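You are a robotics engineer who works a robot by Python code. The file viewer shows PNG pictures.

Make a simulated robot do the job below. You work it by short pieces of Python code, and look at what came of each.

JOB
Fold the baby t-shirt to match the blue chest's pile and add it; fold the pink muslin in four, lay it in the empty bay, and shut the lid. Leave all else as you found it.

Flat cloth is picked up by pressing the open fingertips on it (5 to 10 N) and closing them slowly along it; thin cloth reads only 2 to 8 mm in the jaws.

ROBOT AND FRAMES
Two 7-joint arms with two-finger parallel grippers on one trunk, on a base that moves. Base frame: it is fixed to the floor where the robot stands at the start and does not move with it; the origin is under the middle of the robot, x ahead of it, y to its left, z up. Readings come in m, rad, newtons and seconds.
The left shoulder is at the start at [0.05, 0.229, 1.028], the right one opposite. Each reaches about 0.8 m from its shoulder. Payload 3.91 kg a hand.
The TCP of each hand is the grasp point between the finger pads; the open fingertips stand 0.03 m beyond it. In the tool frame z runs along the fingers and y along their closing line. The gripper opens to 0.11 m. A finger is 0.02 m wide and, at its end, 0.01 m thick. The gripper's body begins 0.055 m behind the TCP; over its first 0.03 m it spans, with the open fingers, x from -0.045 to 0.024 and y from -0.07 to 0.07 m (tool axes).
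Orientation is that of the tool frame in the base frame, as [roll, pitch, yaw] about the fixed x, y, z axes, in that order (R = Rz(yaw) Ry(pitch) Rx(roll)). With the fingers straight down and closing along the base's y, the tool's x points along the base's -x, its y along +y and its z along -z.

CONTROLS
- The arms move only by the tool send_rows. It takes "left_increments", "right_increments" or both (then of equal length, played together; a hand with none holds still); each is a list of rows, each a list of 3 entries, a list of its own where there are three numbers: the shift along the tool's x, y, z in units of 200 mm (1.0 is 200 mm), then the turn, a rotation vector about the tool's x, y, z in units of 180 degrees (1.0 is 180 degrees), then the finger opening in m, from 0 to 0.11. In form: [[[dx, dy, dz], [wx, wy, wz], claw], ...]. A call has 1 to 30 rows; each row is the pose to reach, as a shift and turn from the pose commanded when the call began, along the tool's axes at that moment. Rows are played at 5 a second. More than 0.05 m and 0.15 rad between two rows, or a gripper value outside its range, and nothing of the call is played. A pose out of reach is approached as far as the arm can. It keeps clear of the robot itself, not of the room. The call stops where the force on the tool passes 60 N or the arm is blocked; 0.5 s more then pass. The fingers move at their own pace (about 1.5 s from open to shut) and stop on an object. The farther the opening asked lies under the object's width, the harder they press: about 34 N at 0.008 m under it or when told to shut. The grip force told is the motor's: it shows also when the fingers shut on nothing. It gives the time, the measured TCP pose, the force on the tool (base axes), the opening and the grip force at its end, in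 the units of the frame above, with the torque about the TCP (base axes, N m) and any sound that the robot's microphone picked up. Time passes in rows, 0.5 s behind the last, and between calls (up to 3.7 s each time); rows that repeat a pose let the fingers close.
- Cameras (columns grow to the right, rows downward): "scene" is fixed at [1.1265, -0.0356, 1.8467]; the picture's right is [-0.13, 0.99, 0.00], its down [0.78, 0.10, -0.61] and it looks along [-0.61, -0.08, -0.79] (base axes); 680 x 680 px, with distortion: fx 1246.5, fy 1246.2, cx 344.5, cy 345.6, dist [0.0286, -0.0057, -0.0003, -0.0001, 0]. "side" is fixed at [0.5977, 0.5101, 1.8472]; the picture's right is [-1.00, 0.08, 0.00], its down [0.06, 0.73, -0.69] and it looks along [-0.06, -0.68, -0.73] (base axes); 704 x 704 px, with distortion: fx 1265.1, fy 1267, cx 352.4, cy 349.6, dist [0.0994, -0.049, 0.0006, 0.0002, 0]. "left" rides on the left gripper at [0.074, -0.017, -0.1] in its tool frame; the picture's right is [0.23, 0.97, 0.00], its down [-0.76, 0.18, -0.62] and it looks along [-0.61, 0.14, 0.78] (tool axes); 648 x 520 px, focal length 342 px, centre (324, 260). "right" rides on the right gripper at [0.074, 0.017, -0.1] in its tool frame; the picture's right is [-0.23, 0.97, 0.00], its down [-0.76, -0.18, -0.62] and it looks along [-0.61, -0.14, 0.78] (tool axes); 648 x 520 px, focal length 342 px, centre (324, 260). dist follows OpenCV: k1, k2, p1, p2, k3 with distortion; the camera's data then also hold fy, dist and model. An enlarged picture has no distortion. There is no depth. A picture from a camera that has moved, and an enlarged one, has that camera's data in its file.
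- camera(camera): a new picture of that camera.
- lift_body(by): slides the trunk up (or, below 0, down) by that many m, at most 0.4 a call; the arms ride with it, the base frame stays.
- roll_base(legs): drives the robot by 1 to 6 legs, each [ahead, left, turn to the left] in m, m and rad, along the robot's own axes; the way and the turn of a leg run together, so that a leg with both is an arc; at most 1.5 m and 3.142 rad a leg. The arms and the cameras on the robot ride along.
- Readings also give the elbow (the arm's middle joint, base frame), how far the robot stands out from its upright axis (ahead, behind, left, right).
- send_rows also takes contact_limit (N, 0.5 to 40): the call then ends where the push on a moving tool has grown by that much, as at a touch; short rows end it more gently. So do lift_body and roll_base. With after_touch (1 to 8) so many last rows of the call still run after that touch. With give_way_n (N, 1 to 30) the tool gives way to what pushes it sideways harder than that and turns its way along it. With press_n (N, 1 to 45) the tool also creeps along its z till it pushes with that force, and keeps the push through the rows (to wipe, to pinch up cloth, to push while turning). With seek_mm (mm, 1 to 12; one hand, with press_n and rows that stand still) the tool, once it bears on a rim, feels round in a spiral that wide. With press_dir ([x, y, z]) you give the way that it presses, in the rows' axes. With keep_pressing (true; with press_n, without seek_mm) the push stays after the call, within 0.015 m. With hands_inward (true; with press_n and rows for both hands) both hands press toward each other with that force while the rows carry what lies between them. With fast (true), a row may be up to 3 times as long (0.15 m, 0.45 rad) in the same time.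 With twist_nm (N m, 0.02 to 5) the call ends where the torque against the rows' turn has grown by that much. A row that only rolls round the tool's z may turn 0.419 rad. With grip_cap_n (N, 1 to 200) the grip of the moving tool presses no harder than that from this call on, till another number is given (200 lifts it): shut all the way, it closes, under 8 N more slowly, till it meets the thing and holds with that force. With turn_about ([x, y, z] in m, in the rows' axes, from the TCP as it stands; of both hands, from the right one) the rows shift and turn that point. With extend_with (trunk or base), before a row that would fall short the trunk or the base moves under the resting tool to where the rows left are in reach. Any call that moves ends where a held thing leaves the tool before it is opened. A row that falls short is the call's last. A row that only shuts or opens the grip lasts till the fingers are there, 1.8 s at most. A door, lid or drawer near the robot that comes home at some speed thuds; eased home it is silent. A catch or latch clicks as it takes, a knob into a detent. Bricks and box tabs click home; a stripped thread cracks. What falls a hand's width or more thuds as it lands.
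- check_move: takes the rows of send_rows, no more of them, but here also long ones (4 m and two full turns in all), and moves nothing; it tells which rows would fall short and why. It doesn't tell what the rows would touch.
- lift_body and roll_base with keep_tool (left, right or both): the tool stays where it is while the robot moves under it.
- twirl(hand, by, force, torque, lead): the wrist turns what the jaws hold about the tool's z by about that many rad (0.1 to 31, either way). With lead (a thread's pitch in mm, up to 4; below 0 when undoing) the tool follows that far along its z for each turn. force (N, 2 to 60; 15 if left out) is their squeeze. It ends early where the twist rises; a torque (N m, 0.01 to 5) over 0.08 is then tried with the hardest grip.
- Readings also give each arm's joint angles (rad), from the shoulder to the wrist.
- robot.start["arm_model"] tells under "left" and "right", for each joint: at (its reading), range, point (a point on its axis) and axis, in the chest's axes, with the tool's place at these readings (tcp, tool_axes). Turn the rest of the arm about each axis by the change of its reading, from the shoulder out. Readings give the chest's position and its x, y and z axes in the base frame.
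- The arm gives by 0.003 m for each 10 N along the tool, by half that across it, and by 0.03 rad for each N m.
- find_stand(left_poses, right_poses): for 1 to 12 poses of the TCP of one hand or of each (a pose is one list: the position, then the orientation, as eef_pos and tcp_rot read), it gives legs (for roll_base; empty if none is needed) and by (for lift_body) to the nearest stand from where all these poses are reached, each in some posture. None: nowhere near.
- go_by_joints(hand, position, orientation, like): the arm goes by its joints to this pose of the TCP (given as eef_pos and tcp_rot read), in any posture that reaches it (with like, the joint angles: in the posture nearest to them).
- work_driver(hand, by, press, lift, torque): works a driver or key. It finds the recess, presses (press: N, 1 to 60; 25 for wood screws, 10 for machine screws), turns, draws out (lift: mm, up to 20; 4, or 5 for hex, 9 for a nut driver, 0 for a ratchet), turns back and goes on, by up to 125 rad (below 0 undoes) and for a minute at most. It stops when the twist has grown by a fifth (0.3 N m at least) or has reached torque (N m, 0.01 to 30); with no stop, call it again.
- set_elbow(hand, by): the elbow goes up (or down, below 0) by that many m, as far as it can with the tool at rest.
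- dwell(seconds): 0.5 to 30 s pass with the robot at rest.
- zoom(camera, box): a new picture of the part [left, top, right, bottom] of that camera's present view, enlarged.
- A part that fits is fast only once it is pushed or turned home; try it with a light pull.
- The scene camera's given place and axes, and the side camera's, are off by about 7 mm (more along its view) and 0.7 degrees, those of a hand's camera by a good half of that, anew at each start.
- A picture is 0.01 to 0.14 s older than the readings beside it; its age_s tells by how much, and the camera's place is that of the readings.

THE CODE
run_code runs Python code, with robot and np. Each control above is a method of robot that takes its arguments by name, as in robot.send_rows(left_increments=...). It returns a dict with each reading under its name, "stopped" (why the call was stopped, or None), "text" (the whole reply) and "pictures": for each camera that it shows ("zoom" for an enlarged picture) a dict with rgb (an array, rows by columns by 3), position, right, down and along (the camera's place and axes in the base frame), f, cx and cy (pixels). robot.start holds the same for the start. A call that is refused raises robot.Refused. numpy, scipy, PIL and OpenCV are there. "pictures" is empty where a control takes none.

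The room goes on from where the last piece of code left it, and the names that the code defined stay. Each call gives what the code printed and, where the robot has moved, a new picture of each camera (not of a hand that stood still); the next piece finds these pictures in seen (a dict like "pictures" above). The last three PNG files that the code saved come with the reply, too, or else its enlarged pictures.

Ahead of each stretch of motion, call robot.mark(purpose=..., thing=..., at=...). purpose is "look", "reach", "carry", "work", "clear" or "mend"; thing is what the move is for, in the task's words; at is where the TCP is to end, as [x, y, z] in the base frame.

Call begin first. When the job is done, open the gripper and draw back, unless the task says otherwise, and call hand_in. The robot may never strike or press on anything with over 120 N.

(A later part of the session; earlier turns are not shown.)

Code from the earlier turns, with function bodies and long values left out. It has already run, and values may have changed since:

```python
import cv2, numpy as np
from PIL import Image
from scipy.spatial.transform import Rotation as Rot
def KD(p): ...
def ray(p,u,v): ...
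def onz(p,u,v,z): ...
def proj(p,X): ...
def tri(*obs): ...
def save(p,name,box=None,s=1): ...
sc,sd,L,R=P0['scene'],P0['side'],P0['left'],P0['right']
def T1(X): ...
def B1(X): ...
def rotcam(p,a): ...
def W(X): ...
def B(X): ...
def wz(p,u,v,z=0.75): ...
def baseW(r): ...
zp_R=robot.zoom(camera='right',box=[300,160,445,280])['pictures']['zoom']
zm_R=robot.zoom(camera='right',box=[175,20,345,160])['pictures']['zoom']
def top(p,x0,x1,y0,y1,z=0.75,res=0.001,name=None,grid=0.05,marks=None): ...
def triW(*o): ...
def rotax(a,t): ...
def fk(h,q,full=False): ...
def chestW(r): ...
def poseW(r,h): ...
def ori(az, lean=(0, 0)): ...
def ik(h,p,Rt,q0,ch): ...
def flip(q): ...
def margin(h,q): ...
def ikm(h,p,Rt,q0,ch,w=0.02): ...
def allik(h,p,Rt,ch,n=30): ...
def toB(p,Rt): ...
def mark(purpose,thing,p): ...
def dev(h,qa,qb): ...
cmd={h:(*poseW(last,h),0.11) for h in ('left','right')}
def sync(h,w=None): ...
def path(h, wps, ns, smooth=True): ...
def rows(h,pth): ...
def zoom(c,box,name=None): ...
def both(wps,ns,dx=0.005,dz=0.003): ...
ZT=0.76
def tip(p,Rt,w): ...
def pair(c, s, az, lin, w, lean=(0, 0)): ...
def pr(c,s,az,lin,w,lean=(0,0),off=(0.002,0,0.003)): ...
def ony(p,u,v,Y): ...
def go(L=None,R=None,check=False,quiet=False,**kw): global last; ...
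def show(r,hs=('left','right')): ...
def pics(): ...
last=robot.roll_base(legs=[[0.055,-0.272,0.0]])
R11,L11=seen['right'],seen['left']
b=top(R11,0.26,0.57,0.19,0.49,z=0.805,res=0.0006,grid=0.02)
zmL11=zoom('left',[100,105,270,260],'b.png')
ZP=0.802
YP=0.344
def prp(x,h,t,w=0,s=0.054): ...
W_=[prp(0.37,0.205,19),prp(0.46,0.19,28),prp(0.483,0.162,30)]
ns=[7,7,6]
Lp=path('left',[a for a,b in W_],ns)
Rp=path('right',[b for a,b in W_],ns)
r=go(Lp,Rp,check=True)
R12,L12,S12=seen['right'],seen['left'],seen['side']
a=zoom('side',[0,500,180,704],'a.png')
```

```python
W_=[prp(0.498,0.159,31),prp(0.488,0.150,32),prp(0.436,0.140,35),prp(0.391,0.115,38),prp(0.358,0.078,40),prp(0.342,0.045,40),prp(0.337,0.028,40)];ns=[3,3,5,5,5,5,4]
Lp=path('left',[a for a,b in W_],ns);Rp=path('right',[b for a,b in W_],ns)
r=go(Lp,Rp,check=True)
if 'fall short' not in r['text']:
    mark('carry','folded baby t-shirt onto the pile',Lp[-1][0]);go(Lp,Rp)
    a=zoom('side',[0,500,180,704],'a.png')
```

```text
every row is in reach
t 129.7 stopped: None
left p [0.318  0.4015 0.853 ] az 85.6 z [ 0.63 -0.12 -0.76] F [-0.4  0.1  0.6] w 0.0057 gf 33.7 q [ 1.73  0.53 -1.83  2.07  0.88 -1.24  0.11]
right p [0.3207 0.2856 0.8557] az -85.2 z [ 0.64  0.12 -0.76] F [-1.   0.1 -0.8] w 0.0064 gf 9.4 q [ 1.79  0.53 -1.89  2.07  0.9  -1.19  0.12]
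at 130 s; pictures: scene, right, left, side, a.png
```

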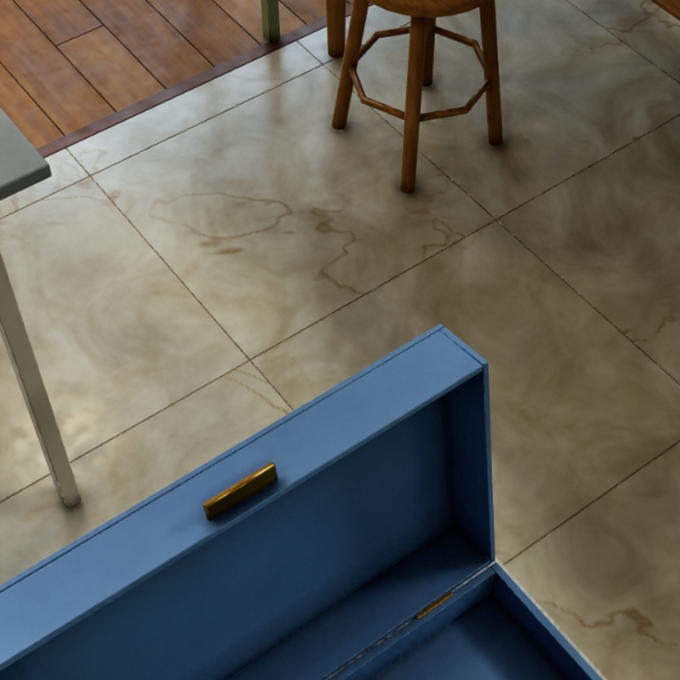

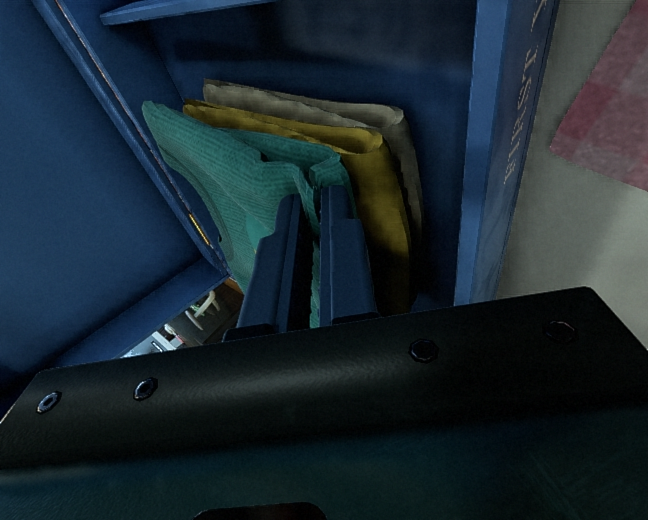

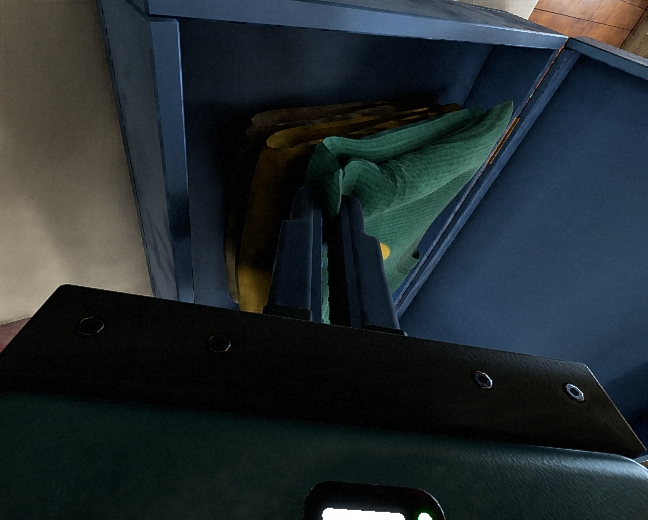

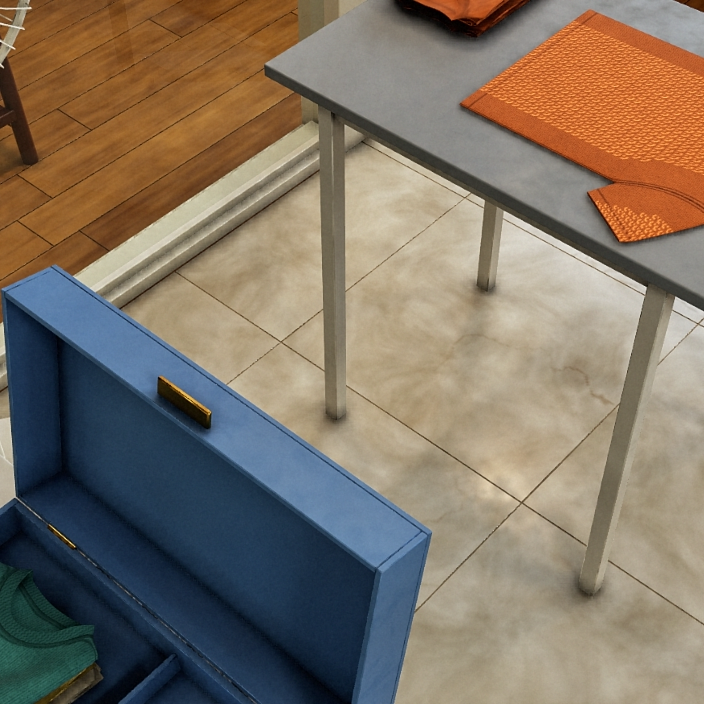

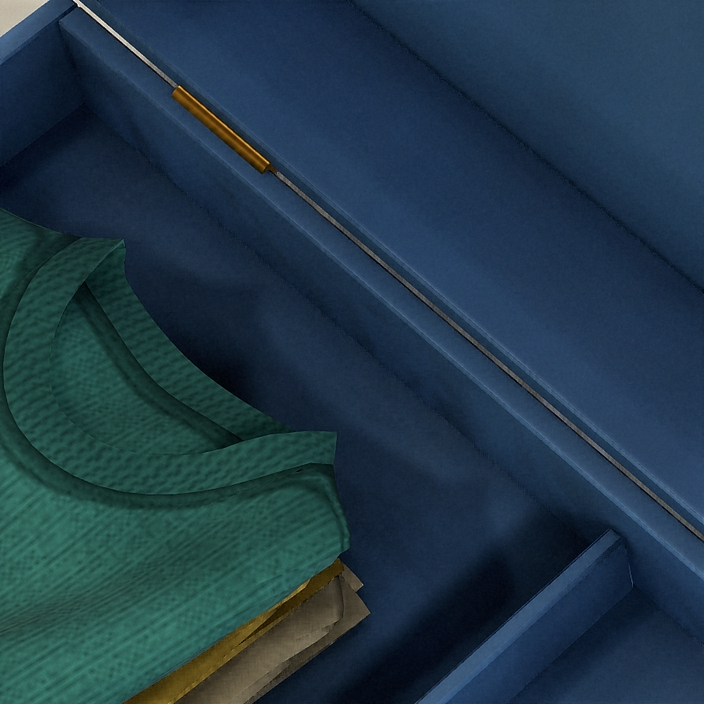

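```python
zs=a;R13,L13=seen['right'],seen['left']
zr=zoom('right',[130,60,440,300],'a.png');zl=zoom('left',[220,70,530,310],'b.png')
print('green neck R',triW((zs,336,432),(R13,144,104)),'green neck L',triW((zs,124,240),(L13,512,102)))
print('yellow front R corner',ony(R13,382,141,0.272),'green fold R',ony(R13,345,160,0.27),'yellow shoulder',ony(R13,183,103,0.268))
print('yellow front L corner',ony(L13,267,143,0.412),'green fold L',ony(L13,318,145,0.415))
```

```text
green neck R (array([0.4892, 0.2686, 0.8272]), [0.0114, 0.0114]) green neck L (array([0.5094, 0.4106, 0.7989]), [0.0188, 0.0188])
yellow front R corner [0.327  0.272  0.8026] green fold R [0.3316 0.27   0.8225] yellow shoulder [0.4852 0.268  0.799 ]
yellow front L corner [0.3252 0.412  0.7975] green fold L [0.3437 0.415  0.8093]
at 134 s; pictures: a.png, b.png
```

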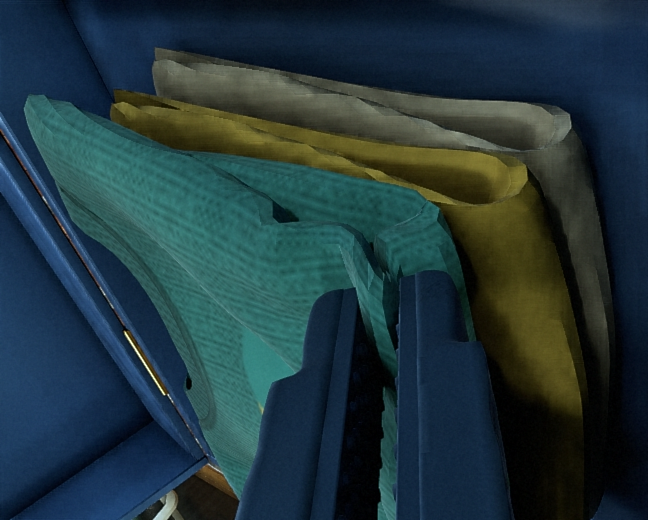

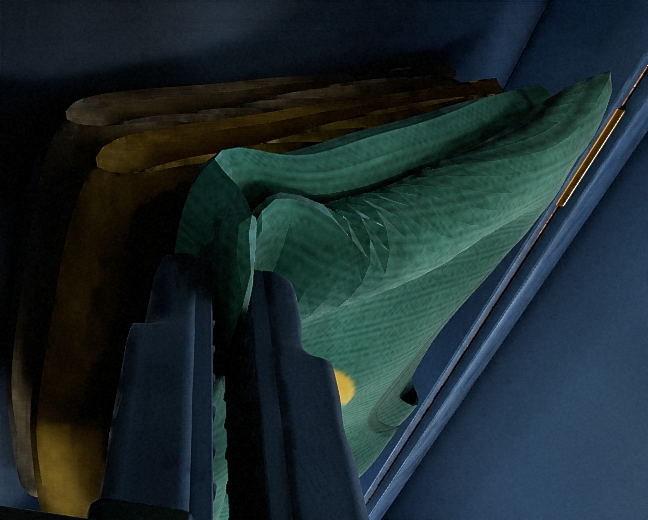

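```python
print('yellow',wz(sd,25,574,0.80),wz(sd,85,627,0.80),'green',wz(zs,124,240,0.822),wz(zs,336,432,0.822))
W_=[prp(0.335,0.026,40,0.03),prp(0.335,0.026,40,0.03),prp(0.310,0.060,38,0.034,0.056)];ns=[3,2,5]
Lp=path('left',[a for a,b in W_],ns);Rp=path('right',[b for a,b in W_],ns)
Lw=[a for a,b in W_]+[tip([0.25,0.385,0.91],ori(90,(18,-5)),0.06),tip([0.205,0.315,0.925],ori(90,(0,-4)),0.09)]
Rw=[b for a,b in W_]+[tip([0.25,0.215,0.91],ori(-90,(18,5)),0.06),tip([0.185,0.115,0.925],ori(-90,(0,4)),0.09)]
ns=[3,2,5,6,7]
Lp=path('left',Lw,ns);Rp=path('right',Rw,ns)
r=go(Lp,Rp,check=True)
if 'fall short' not in r['text']:
    mark('clear','folded baby t-shirt; on to the pink muslin',Lp[-1][0]);go(Lp,Rp)
```

```text
yellow [0.4906 0.3905 0.8   ] [0.4916 0.3021 0.8   ] green [0.4922 0.3745 0.822 ] [0.4921 0.2848 0.822 ]
every row is in reach
t 142.7 stopped: None
left p [0.2052 0.3158 0.9547] az 90.3 z [-0.01 -0.07 -1.  ] F [-0.   0.1  0.3] w 0.0904 gf 0.0 q [ 1.88  0.23 -1.52  1.76  1.89 -1.56 -0.02]
right p [0.1841 0.1125 0.9553] az -90.1 z [ 0.    0.07 -1.  ] F [ 0.4  0.1 -0.1] w 0.0902 gf 0.0 q [ 2.04  1.11 -1.68  2.17  1.95 -1.65 -0.49]
at 143 s; pictures: scene, right, left, side
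```

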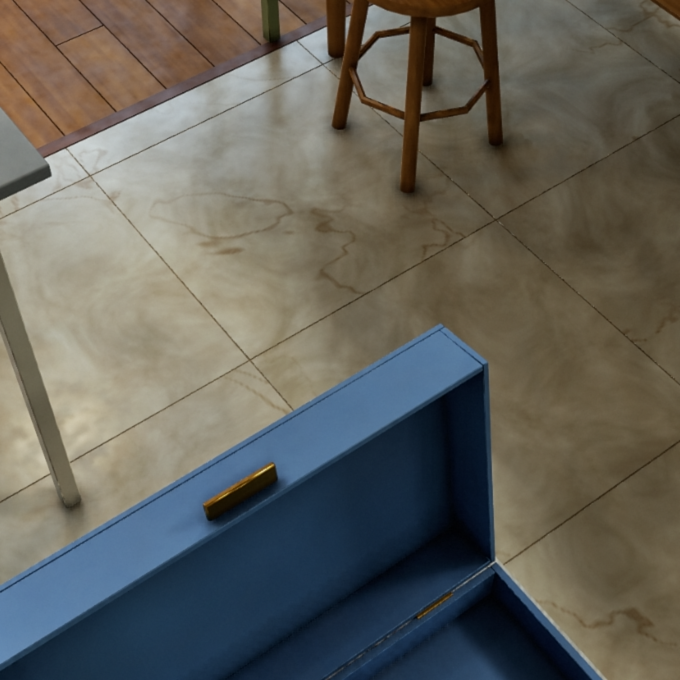

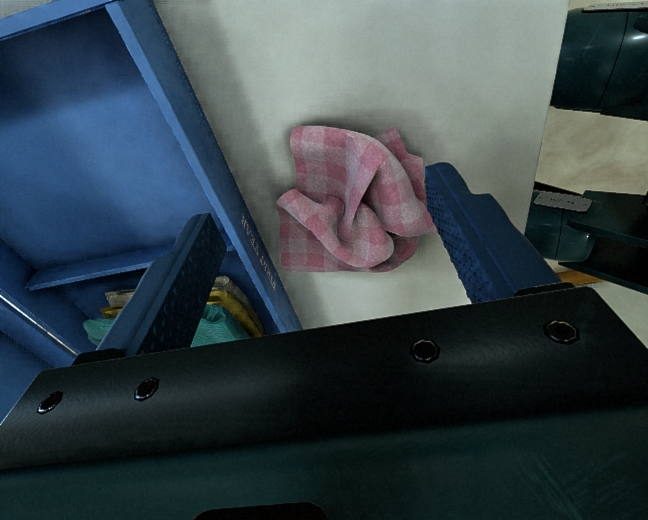

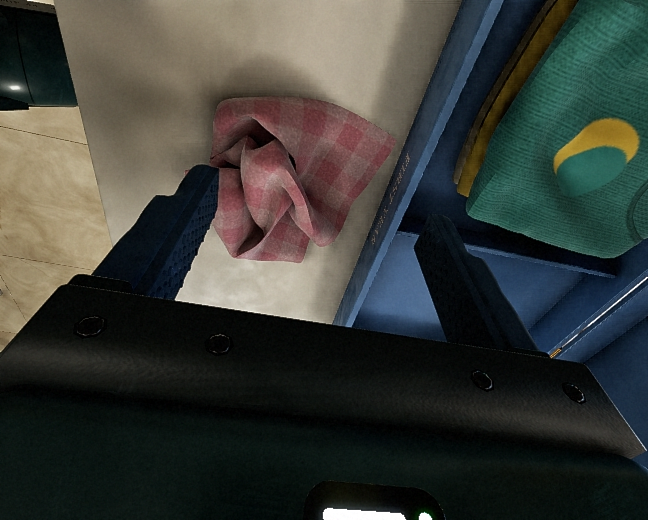

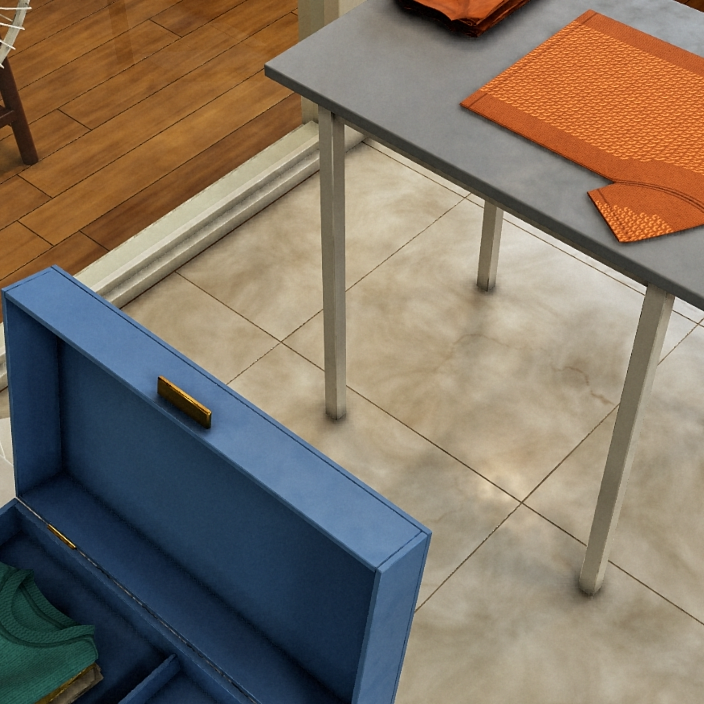

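```python
R14,L14=seen['right'],seen['left']
zmR=zoom('right',[262,110,452,285],'a.png');zmL=zoom('left',[195,85,405,275],'b.png')
a=top(L14,0.26,0.57,0.19,0.49,z=0.822,res=0.0006,grid=0.02);b=top(L14,0.26,0.57,0.19,0.49,z=0.795,res=0.0006,grid=0.02)
Image.fromarray(np.hstack([np.array(a),np.array(b)])).save('c.png')
```

```text
at 143 s; pictures: a.png, b.png, c.png
```

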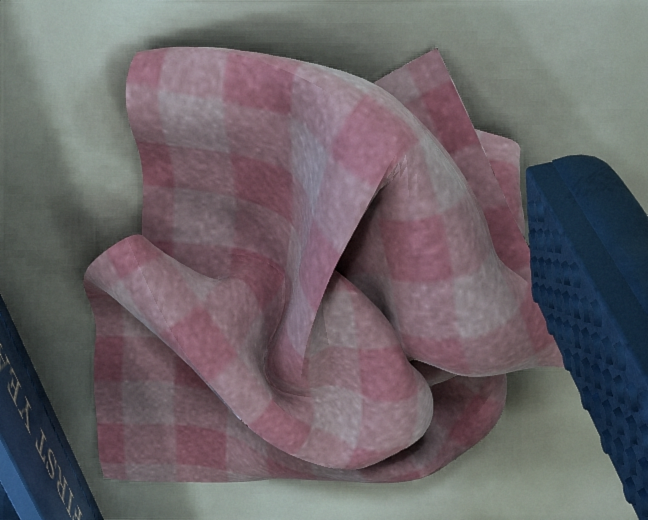

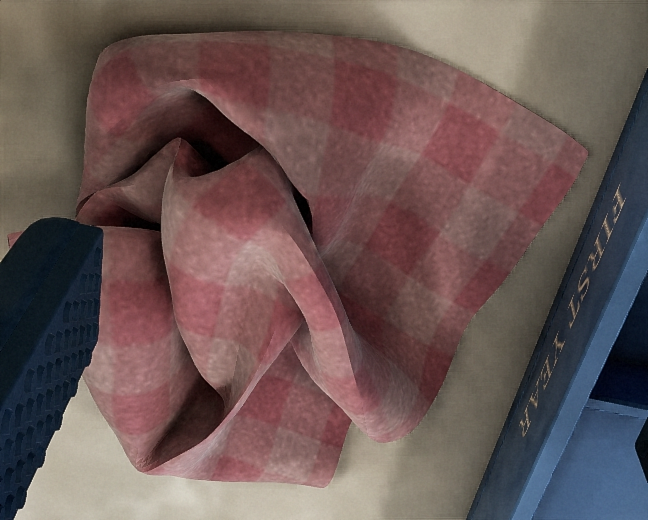

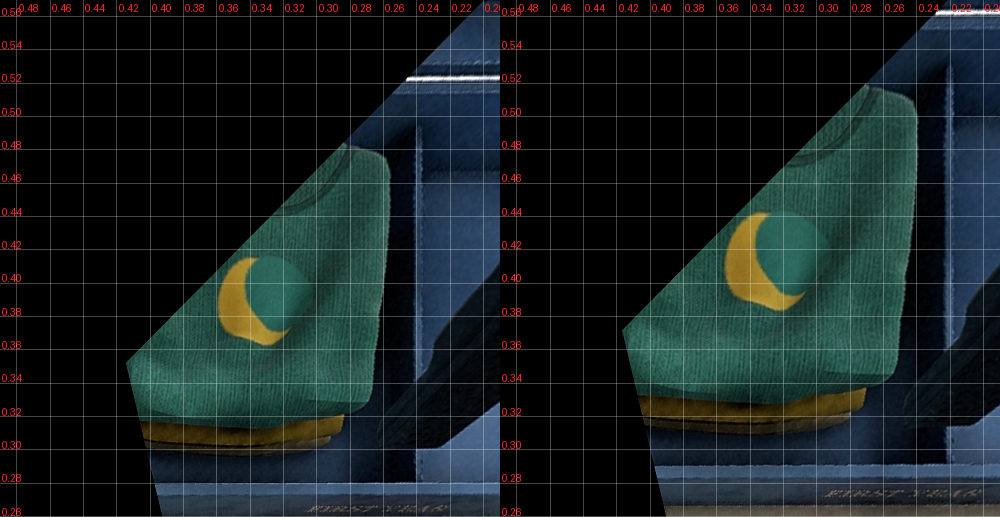

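```python
print('C1',triW((zmR,101,479),(zmL,588,153),(zm_R,551,479)),wz(zmL,588,153,0.761),wz(zmR,101,479,0.761))
print('C2',triW((zmR,134,54),(zmL,327,487),(zm_R,126,441),(zmL11,451,464)))
print('tongue',triW((zmR,135,236),(zmL,385,442),(zm_R,232,460)))
print('C3',triW((zmR,437,47),(zm_R,66,180)),'C4',triW((zmR,519,143),(zm_R,125,82)))
print('fold tip',triW((zmR,565,365),(zm_R,254,31),(zmL11,79,263)))
print('top',triW((zmL,180,138),(zm_R,392,150),(zmL11,234,157)))
print('edge kink',triW((zmL,145,472),(zm_R,66,245),(zmL11,255,467)))
print('wall base L',wz(L14,400,150,0.76),wz(L14,335,318,0.76),wz(L14,462,0,0.76))
a=top(zmL,0.08,0.30,0.10,0.32,z=0.762,res=0.0004,grid=0.02);b=top(zmR,0.08,0.30,0.10,0.32,z=0.775,res=0.0004,grid=0.02)
Image.fromarray(np.hstack([np.array(a),np.array(b)])).save('a.png')
zz=zoom('right',[275,115,375,215],'b.png')
```

```text
C1 (array([0.2706, 0.2913, 0.7663]), [0.0028, 0.0014, 0.0014]) [0.2706 0.2898 0.761 ] [0.2755 0.2969 0.761 ]
C2 (array([0.2148, 0.1343, 0.7678]), [0.0024, 0.0017, 0.0011, 0.0007])
tongue (array([0.2272, 0.1788, 0.7873]), [0.0027, 0.0038, 0.0019])
C3 (array([0.1284, 0.1529, 0.767 ]), [0.0013, 0.0013]) C4 (array([0.107 , 0.1864, 0.7689]), [0.0018, 0.0018])
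fold tip (array([0.1034, 0.243 , 0.8051]), [0.0024, 0.0034, 0.0015])
top (array([0.1445, 0.2661, 0.7668]), [0.0009, 0.0007, 0.0011])
edge kink (array([0.1451, 0.1528, 0.7962]), [0.0025, 0.003, 0.0006])
wall base L [0.277  0.2824 0.76  ] [0.2807 0.0386 0.76  ] [0.2779 0.3914 0.76  ]
at 143 s; pictures: a.png, b.png
```

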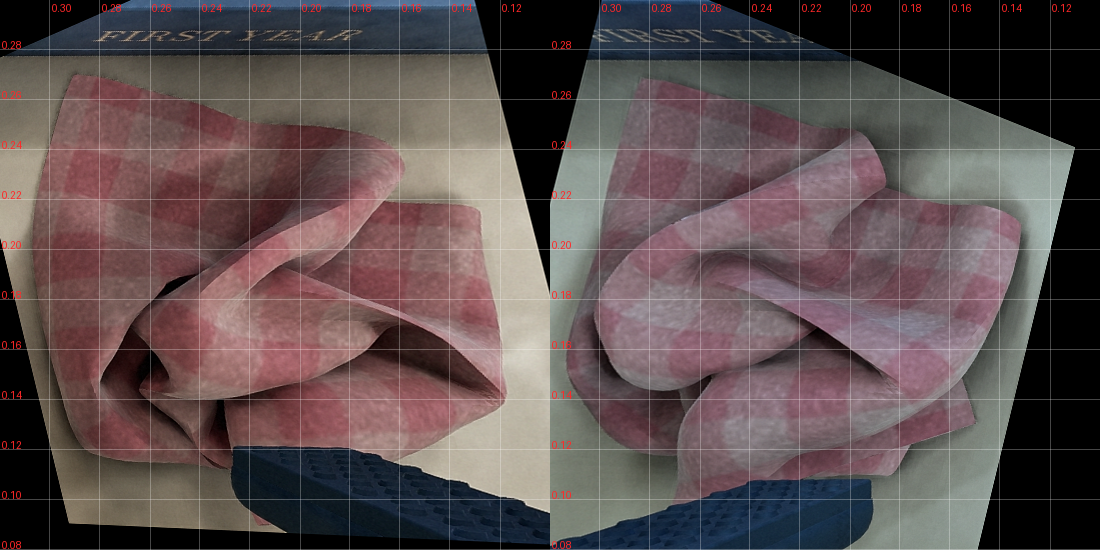

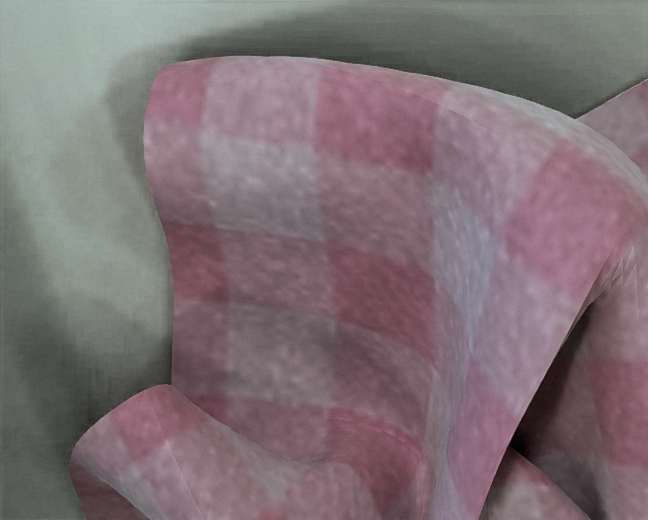

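```python
Rt=ori(175,(7,0))
Lp=path('left',[tip([0.243,0.283,0.85],ori(160,(7,0)),0.04),tip([0.2505,0.277,ZT+0.014],Rt,0.032)],[9,7])
r=go(Lp,None,check=True)
if 'fall short' not in r['text']:
    mark('reach','pink muslin, free corner',Lp[-1][0]);go(Lp,None)
    L15=robot.camera(camera='left')['pictures']['left']
    top(L15,0.20,0.30,0.22,0.34,z=0.762,res=0.0002,grid=0.01,name='a.png')
```

```text
every row is in reach
t 146.4 stopped: None
left p [0.2471 0.2765 0.8035] az 175.0 z [ 0.12  0.   -0.99] F [-0.1 -0.1  0.5] w 0.0325 gf 0.1 q [ 1.76  0.02 -1.89  1.61  1.63 -1.25  1.49]
at 146 s; pictures: scene, left, side, a.png
```

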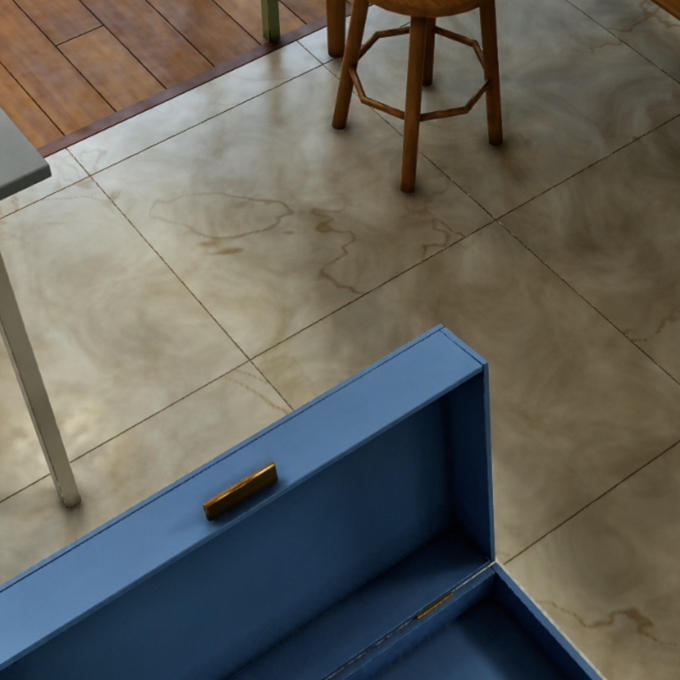

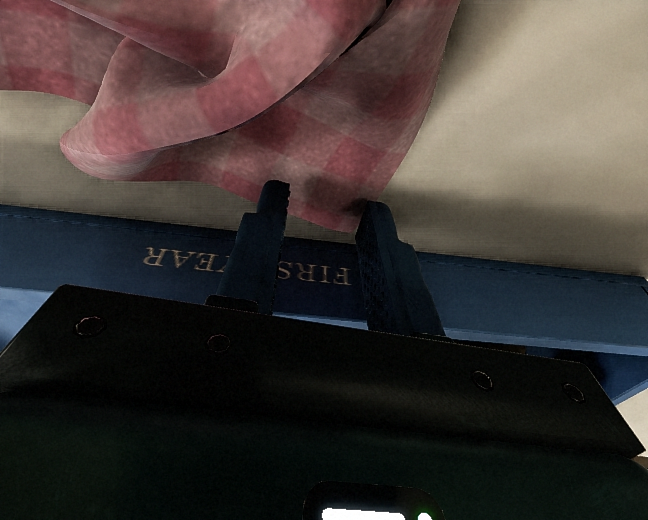

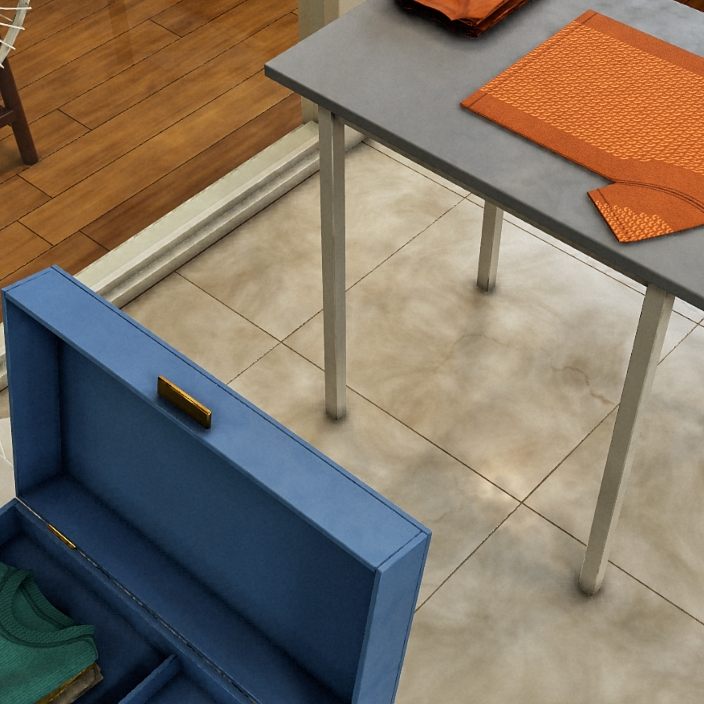

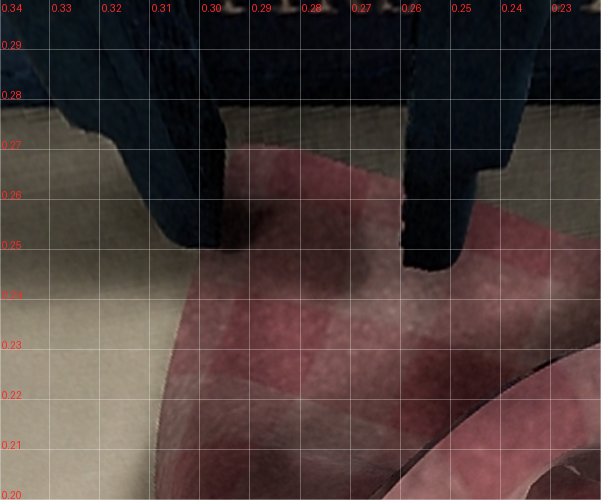

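```python
Lp=path('left',[tip([0.2510,0.2795,ZT+0.008],Rt,0.032),(None,None,None),(None,None,0.0),(None,None,None)],[1,7,8,2],smooth=False)
mark('work','pink muslin, pinch the corner',Lp[-1][0])
go(Lp,None,press_n=7)
z=zoom('left',[220,110,440,290],'a.png')
```

```text
t 151.8 stopped: None
left p [0.2484 0.2783 0.7923] az 175.1 z [ 0.13 -0.   -0.99] F [-0.2 -1.   6.4] w 0.0018 gf 33.8 q [ 1.74  0.02 -1.9   1.61  1.6  -1.24  1.49]
at 152 s; pictures: scene, left, side, a.png
```

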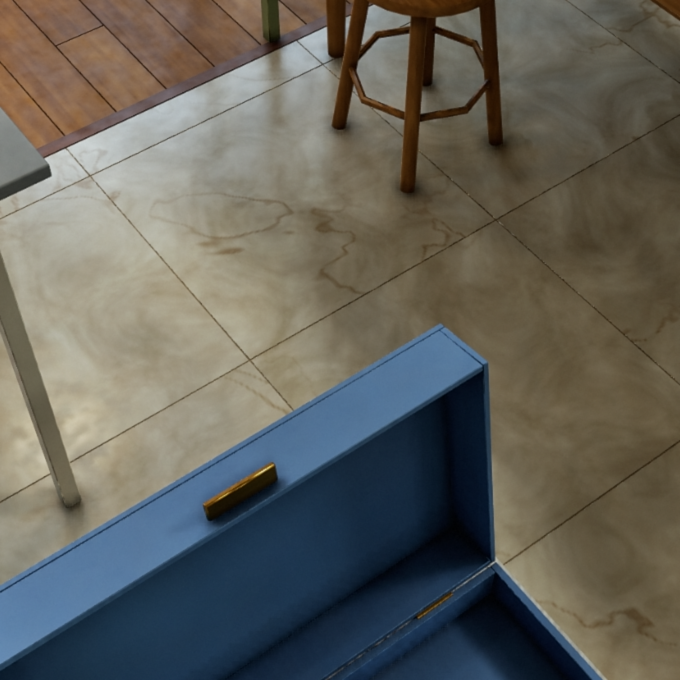

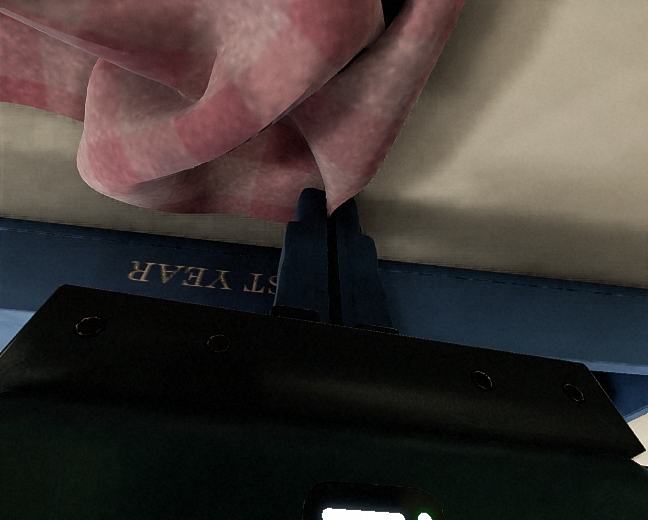

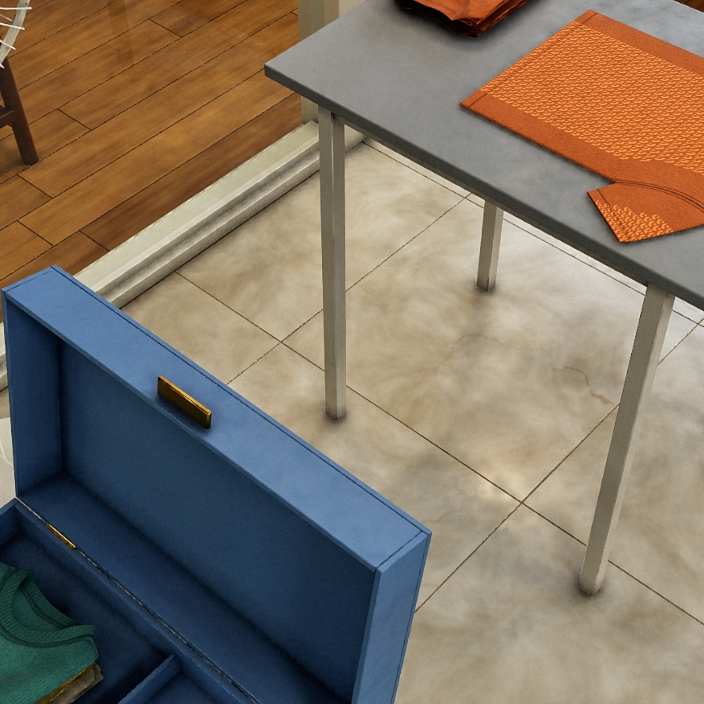

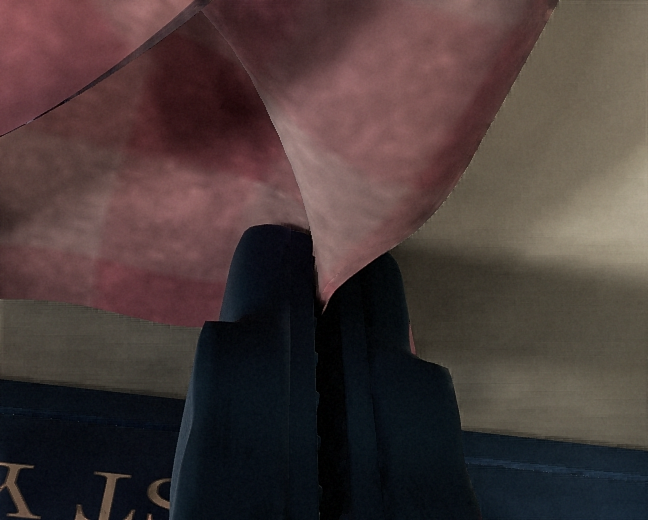

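```python
Lp=path('left',[tip([0.249,0.283,ZT+0.018],None or Rt,0),tip([0.238,0.36,ZT+0.05],ori(177,(3,0)),0),tip([0.228,0.46,ZT+0.06],ori(180,(0,0)),0),tip([0.225,0.51,ZT+0.06],ori(180,(0,0)),0)],[3,8,9,6])
Rp=path('right',[(None,None,None),tip([0.175,0.175,0.925],ori(-90,(0,4)),0.10)],[11,15])
r=go(Lp,Rp,check=True)
if 'fall short' not in r['text']:
    mark('work','pink muslin, draw the heap open',Lp[-1][0]);go(Lp,Rp)
```

```text
every row is in reach
t 157.5 stopped: None
left p [0.2259 0.5102 0.8463] az 179.9 z [-0.01  0.   -1.  ] F [-0.3 -0.4  0.4] w 0.0018 gf 34.3 q [ 1.88  0.79 -1.91  2.07  1.72 -1.38  1.23]
right p [0.1747 0.1727 0.955 ] az -90.2 z [ 0.    0.07 -1.  ] F [ 0.1  0.1 -0.1] w 0.0991 gf 0.1 q [ 2.05  0.93 -1.68  2.2   1.99 -1.57 -0.3 ]
at 157 s; pictures: scene, right, left, side
```

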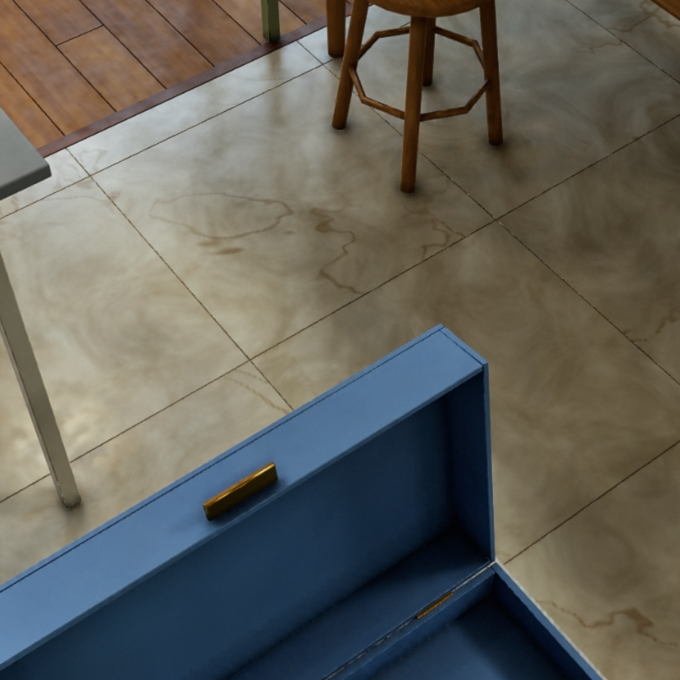

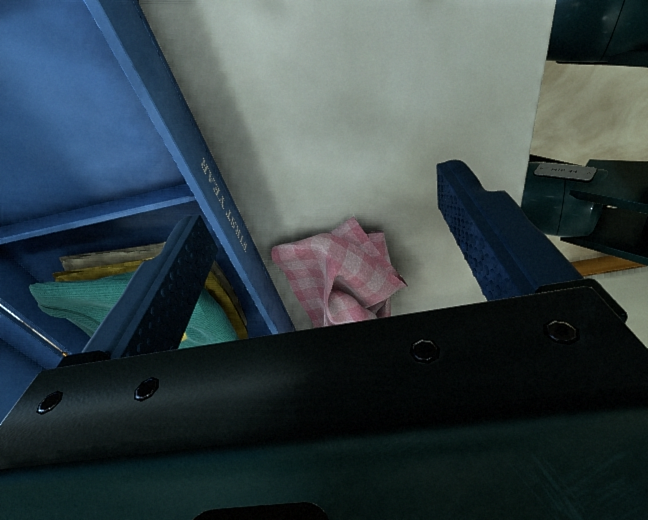

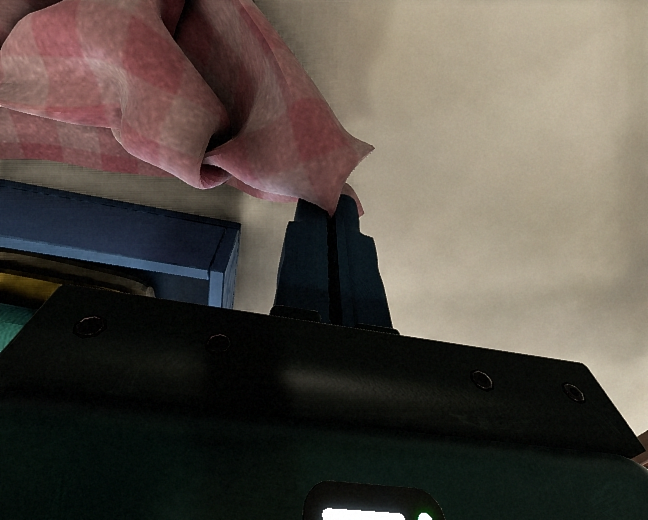

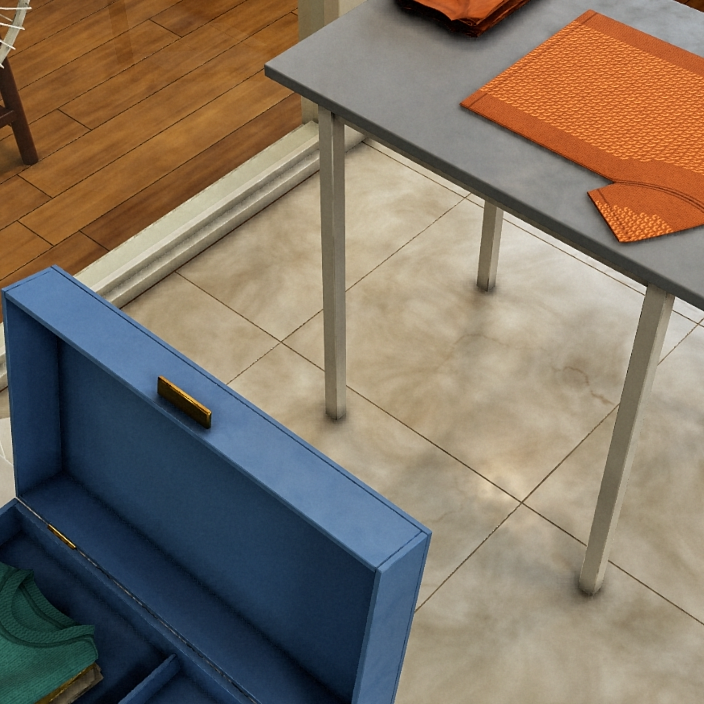

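```python
R16,L16=seen['right'],seen['left']
z16=zoom('right',[258,205,418,335],'a.png');z16b=zoom('right',[262,225,332,285],'b.png')
print(wz(R16,272,248,0.765),wz(R16,354,217,0.765),wz(R16,383,233,0.765),wz(R16,406,285,0.79))
print(wz(L16,0,159,0.763),wz(L16,160,176,0.763))
```

```text
[0.2637 0.3151 0.765 ] [0.1694 0.2963 0.765 ] [0.1432 0.324  0.765 ] [0.1281 0.383  0.79  ]
[0.2635 0.3344 0.763 ] [0.2542 0.4202 0.763 ]
at 157 s; pictures: a.png, b.png
```

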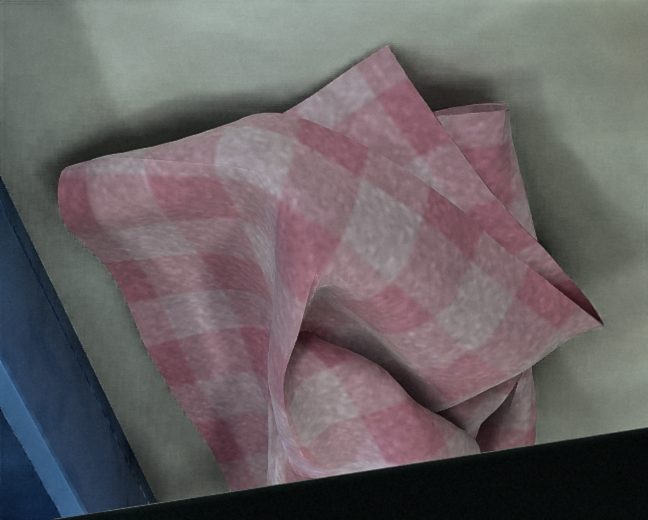

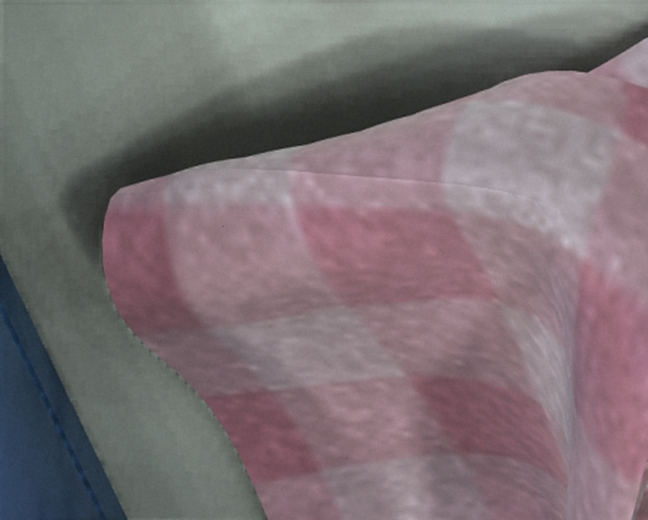

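```python
Lp=path('left',[tip([0.21,0.47,ZT+0.15],ori(180,(5,0)),0),tip([0.195,0.43,ZT+0.29],ori(180,(14,0)),0),tip([0.19,0.42,ZT+0.39],ori(180,(20,0)),0)],[8,10,10])
Rp=path('right',[tip([0.18,0.18,ZT+0.16],ori(-90,(0,20)),0.09),tip([0.185,0.215,ZT+0.14],ori(-90,(0,52)),0.08)],[12,16])
r=go(Lp,Rp,check=True)
if 'fall short' not in r['text']:
    mark('work','pink muslin, lift it to hang open',Lp[-1][0]);go(Lp,Rp)
```

```text
every row is in reach
t 163.4 stopped: None
left p [0.1779 0.4198 1.179 ] az 179.9 z [ 0.34  0.   -0.94] F [-0.2 -0.1  0.1] w 0.0018 gf 33.9 q [ 2.48  0.47 -1.49  1.72  2.12 -1.81  1.34]
right p [0.1849 0.1908 0.9182] az -89.6 z [ 0.    0.79 -0.62] F [-0.7  0.9 -0.5] w 0.0811 gf 0.1 q [ 1.63  1.33 -1.6   2.22  2.26 -0.92 -0.92]
at 163 s; pictures: scene, right, left, side
```

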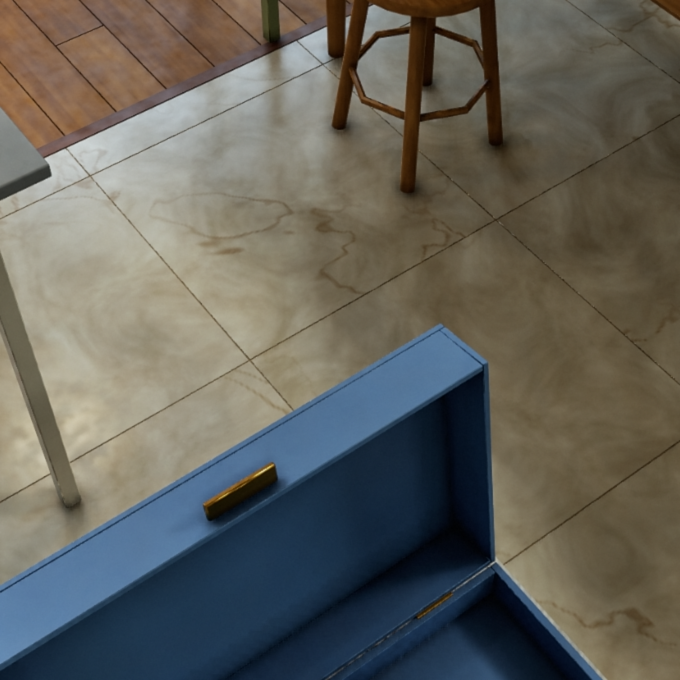

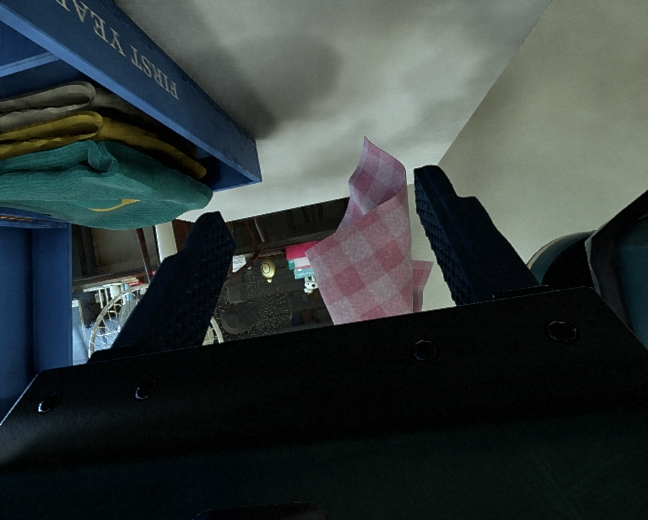

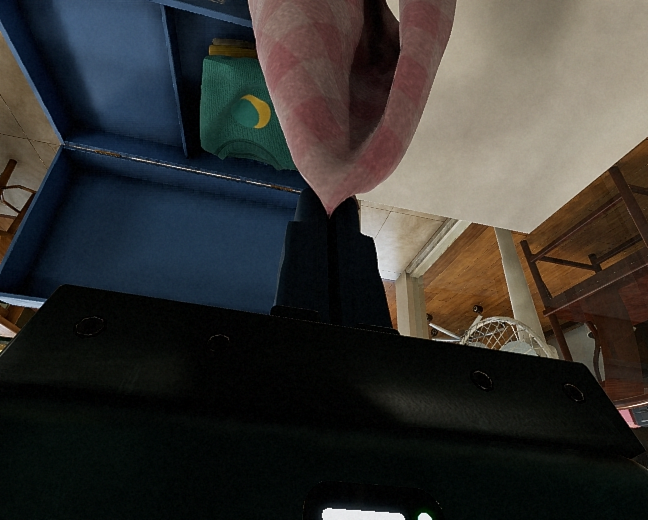

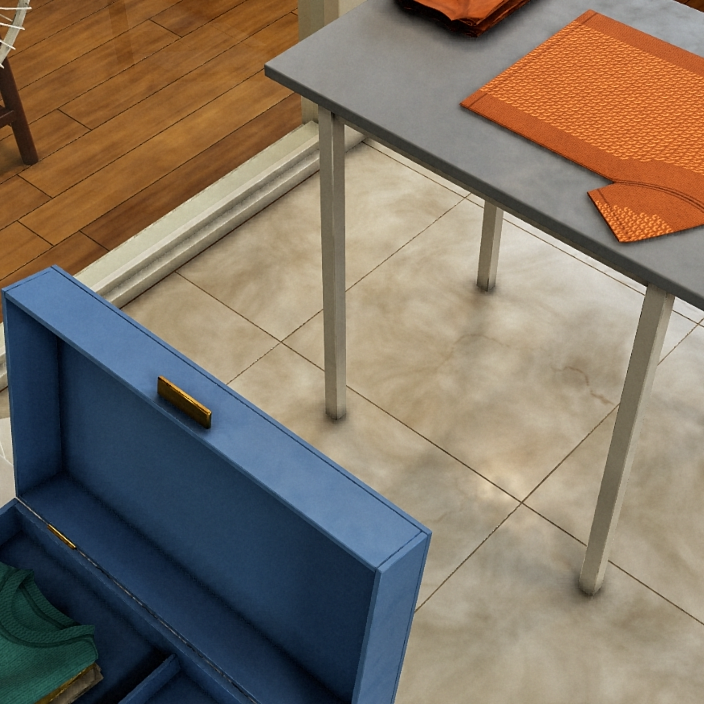

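```python
R17,L17=seen['right'],seen['left']
z17=zoom('right',[255,125,515,335]);Image.fromarray(z17['rgb']).rotate(180+13).save('a.png')
for Y in (0.36,0.39,0.42,0.45):
    print(Y,'C2',ony(R17,306,252,Y).round(3),'C3',ony(R17,365,137,Y).round(3),'C4',ony(R17,433,262,Y).round(3),'E1 top',ony(R17,334,324,Y).round(3),'side',ony(R17,409,205,Y).round(3))
print(W(R17['position']))
zz=zoom('left',[180,20,330,190],'b.png')
zz2=zoom('right',[0,60,240,250]);Image.fromarray(zz2['rgb']).rotate(180).save('c.png')
```

```text
0.36 C2 [0.224 0.36  0.912] C3 [0.156 0.36  0.825] C4 [0.12  0.36  0.939] E1 top [0.211 0.36  0.978] side [0.131 0.36  0.889]
0.39 C2 [0.23  0.39  0.911] C3 [0.155 0.39  0.815] C4 [0.115 0.39  0.941] E1 top [0.215 0.39  0.983] side [0.127 0.39  0.885]
0.42 C2 [0.235 0.42  0.91 ] C3 [0.154 0.42  0.805] C4 [0.11  0.42  0.942] E1 top [0.219 0.42  0.989] side [0.123 0.42  0.882]
0.45 C2 [0.241 0.45  0.908] C3 [0.153 0.45  0.795] C4 [0.105 0.45  0.944] E1 top [0.224 0.45  0.994] side [0.119 0.45  0.878]
[0.1676 0.0661 0.9234]
at 164 s; pictures: a.png, b.png, c.png
```

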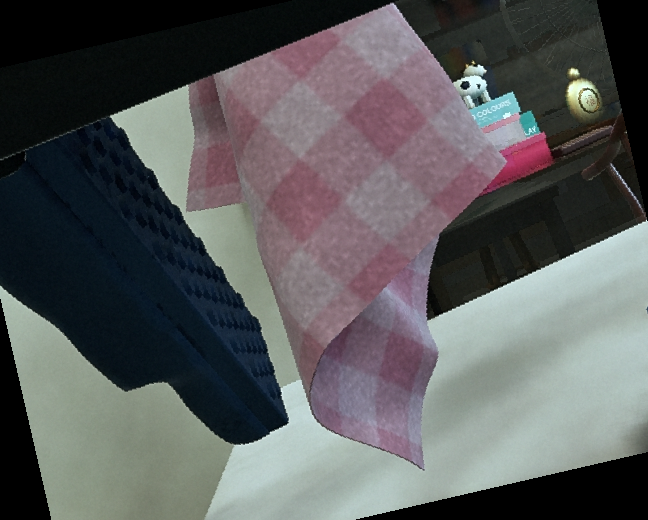

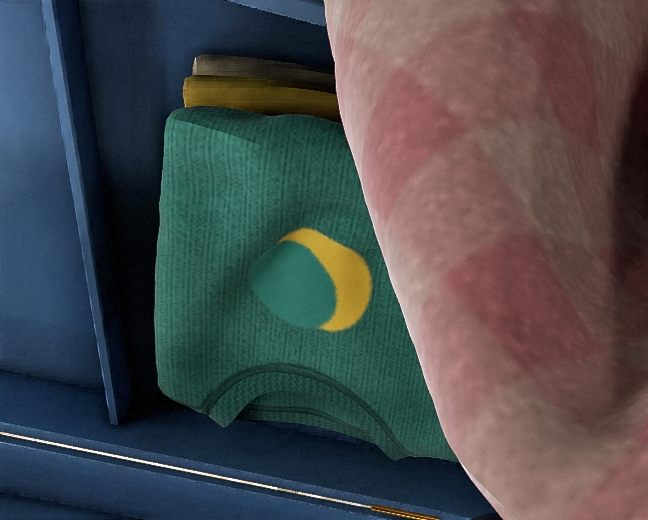

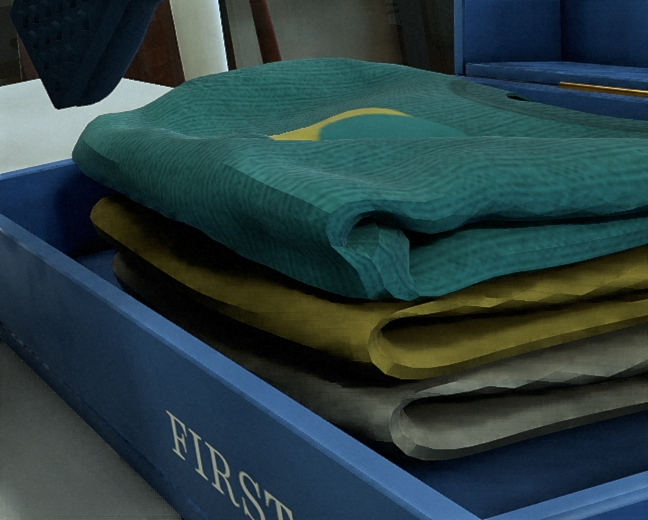

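```python
p0,R0=poseW(last,'left');tipL=p0+0.03*R0[:,2];print(tipL)
ts=np.linspace(0,1,21)[1:];e=ts*ts*(3-2*ts)*0.7+0.3*ts
Lp=[tip(tipL,Rot.from_euler('z',-90*t,degrees=True).as_matrix()@cmd['left'][1],0) for t in e]
Rp=path('right',[tip([0.168,0.27,0.912],ori(-90,(0,62)),0.07)],[20])
r=go(Lp,Rp,check=True)
if 'fall short' not in r['text']:
    mark('reach','pink muslin, second corner',Rp[-1][0]);go(Lp,Rp)
    L18,R18=pics()
    z18=zoom('right',[200,110,460,330]);Image.fromarray(z18['rgb']).rotate(180).save('a.png')
```

```text
[0.1882 0.4199 1.1508]
every row is in reach
t 168.3 stopped: None
left p [0.1888 0.4312 1.1784] az 89.9 z [ 0.01 -0.35 -0.94] F [-0.3 -0.   0.3] w 0.0018 gf 33.5 q [ 2.11  0.56 -1.16  1.61  2.24 -1.84 -0.2 ]
right p [0.1677 0.2429 0.9264] az -89.8 z [-0.    0.88 -0.48] F [-0.4  1.2 -0.4] w 0.0692 gf 0.1 q [ 1.58  1.26 -1.63  2.31  2.33 -0.68 -0.93]
at 168 s; pictures: scene, right, left, side, a.png
```

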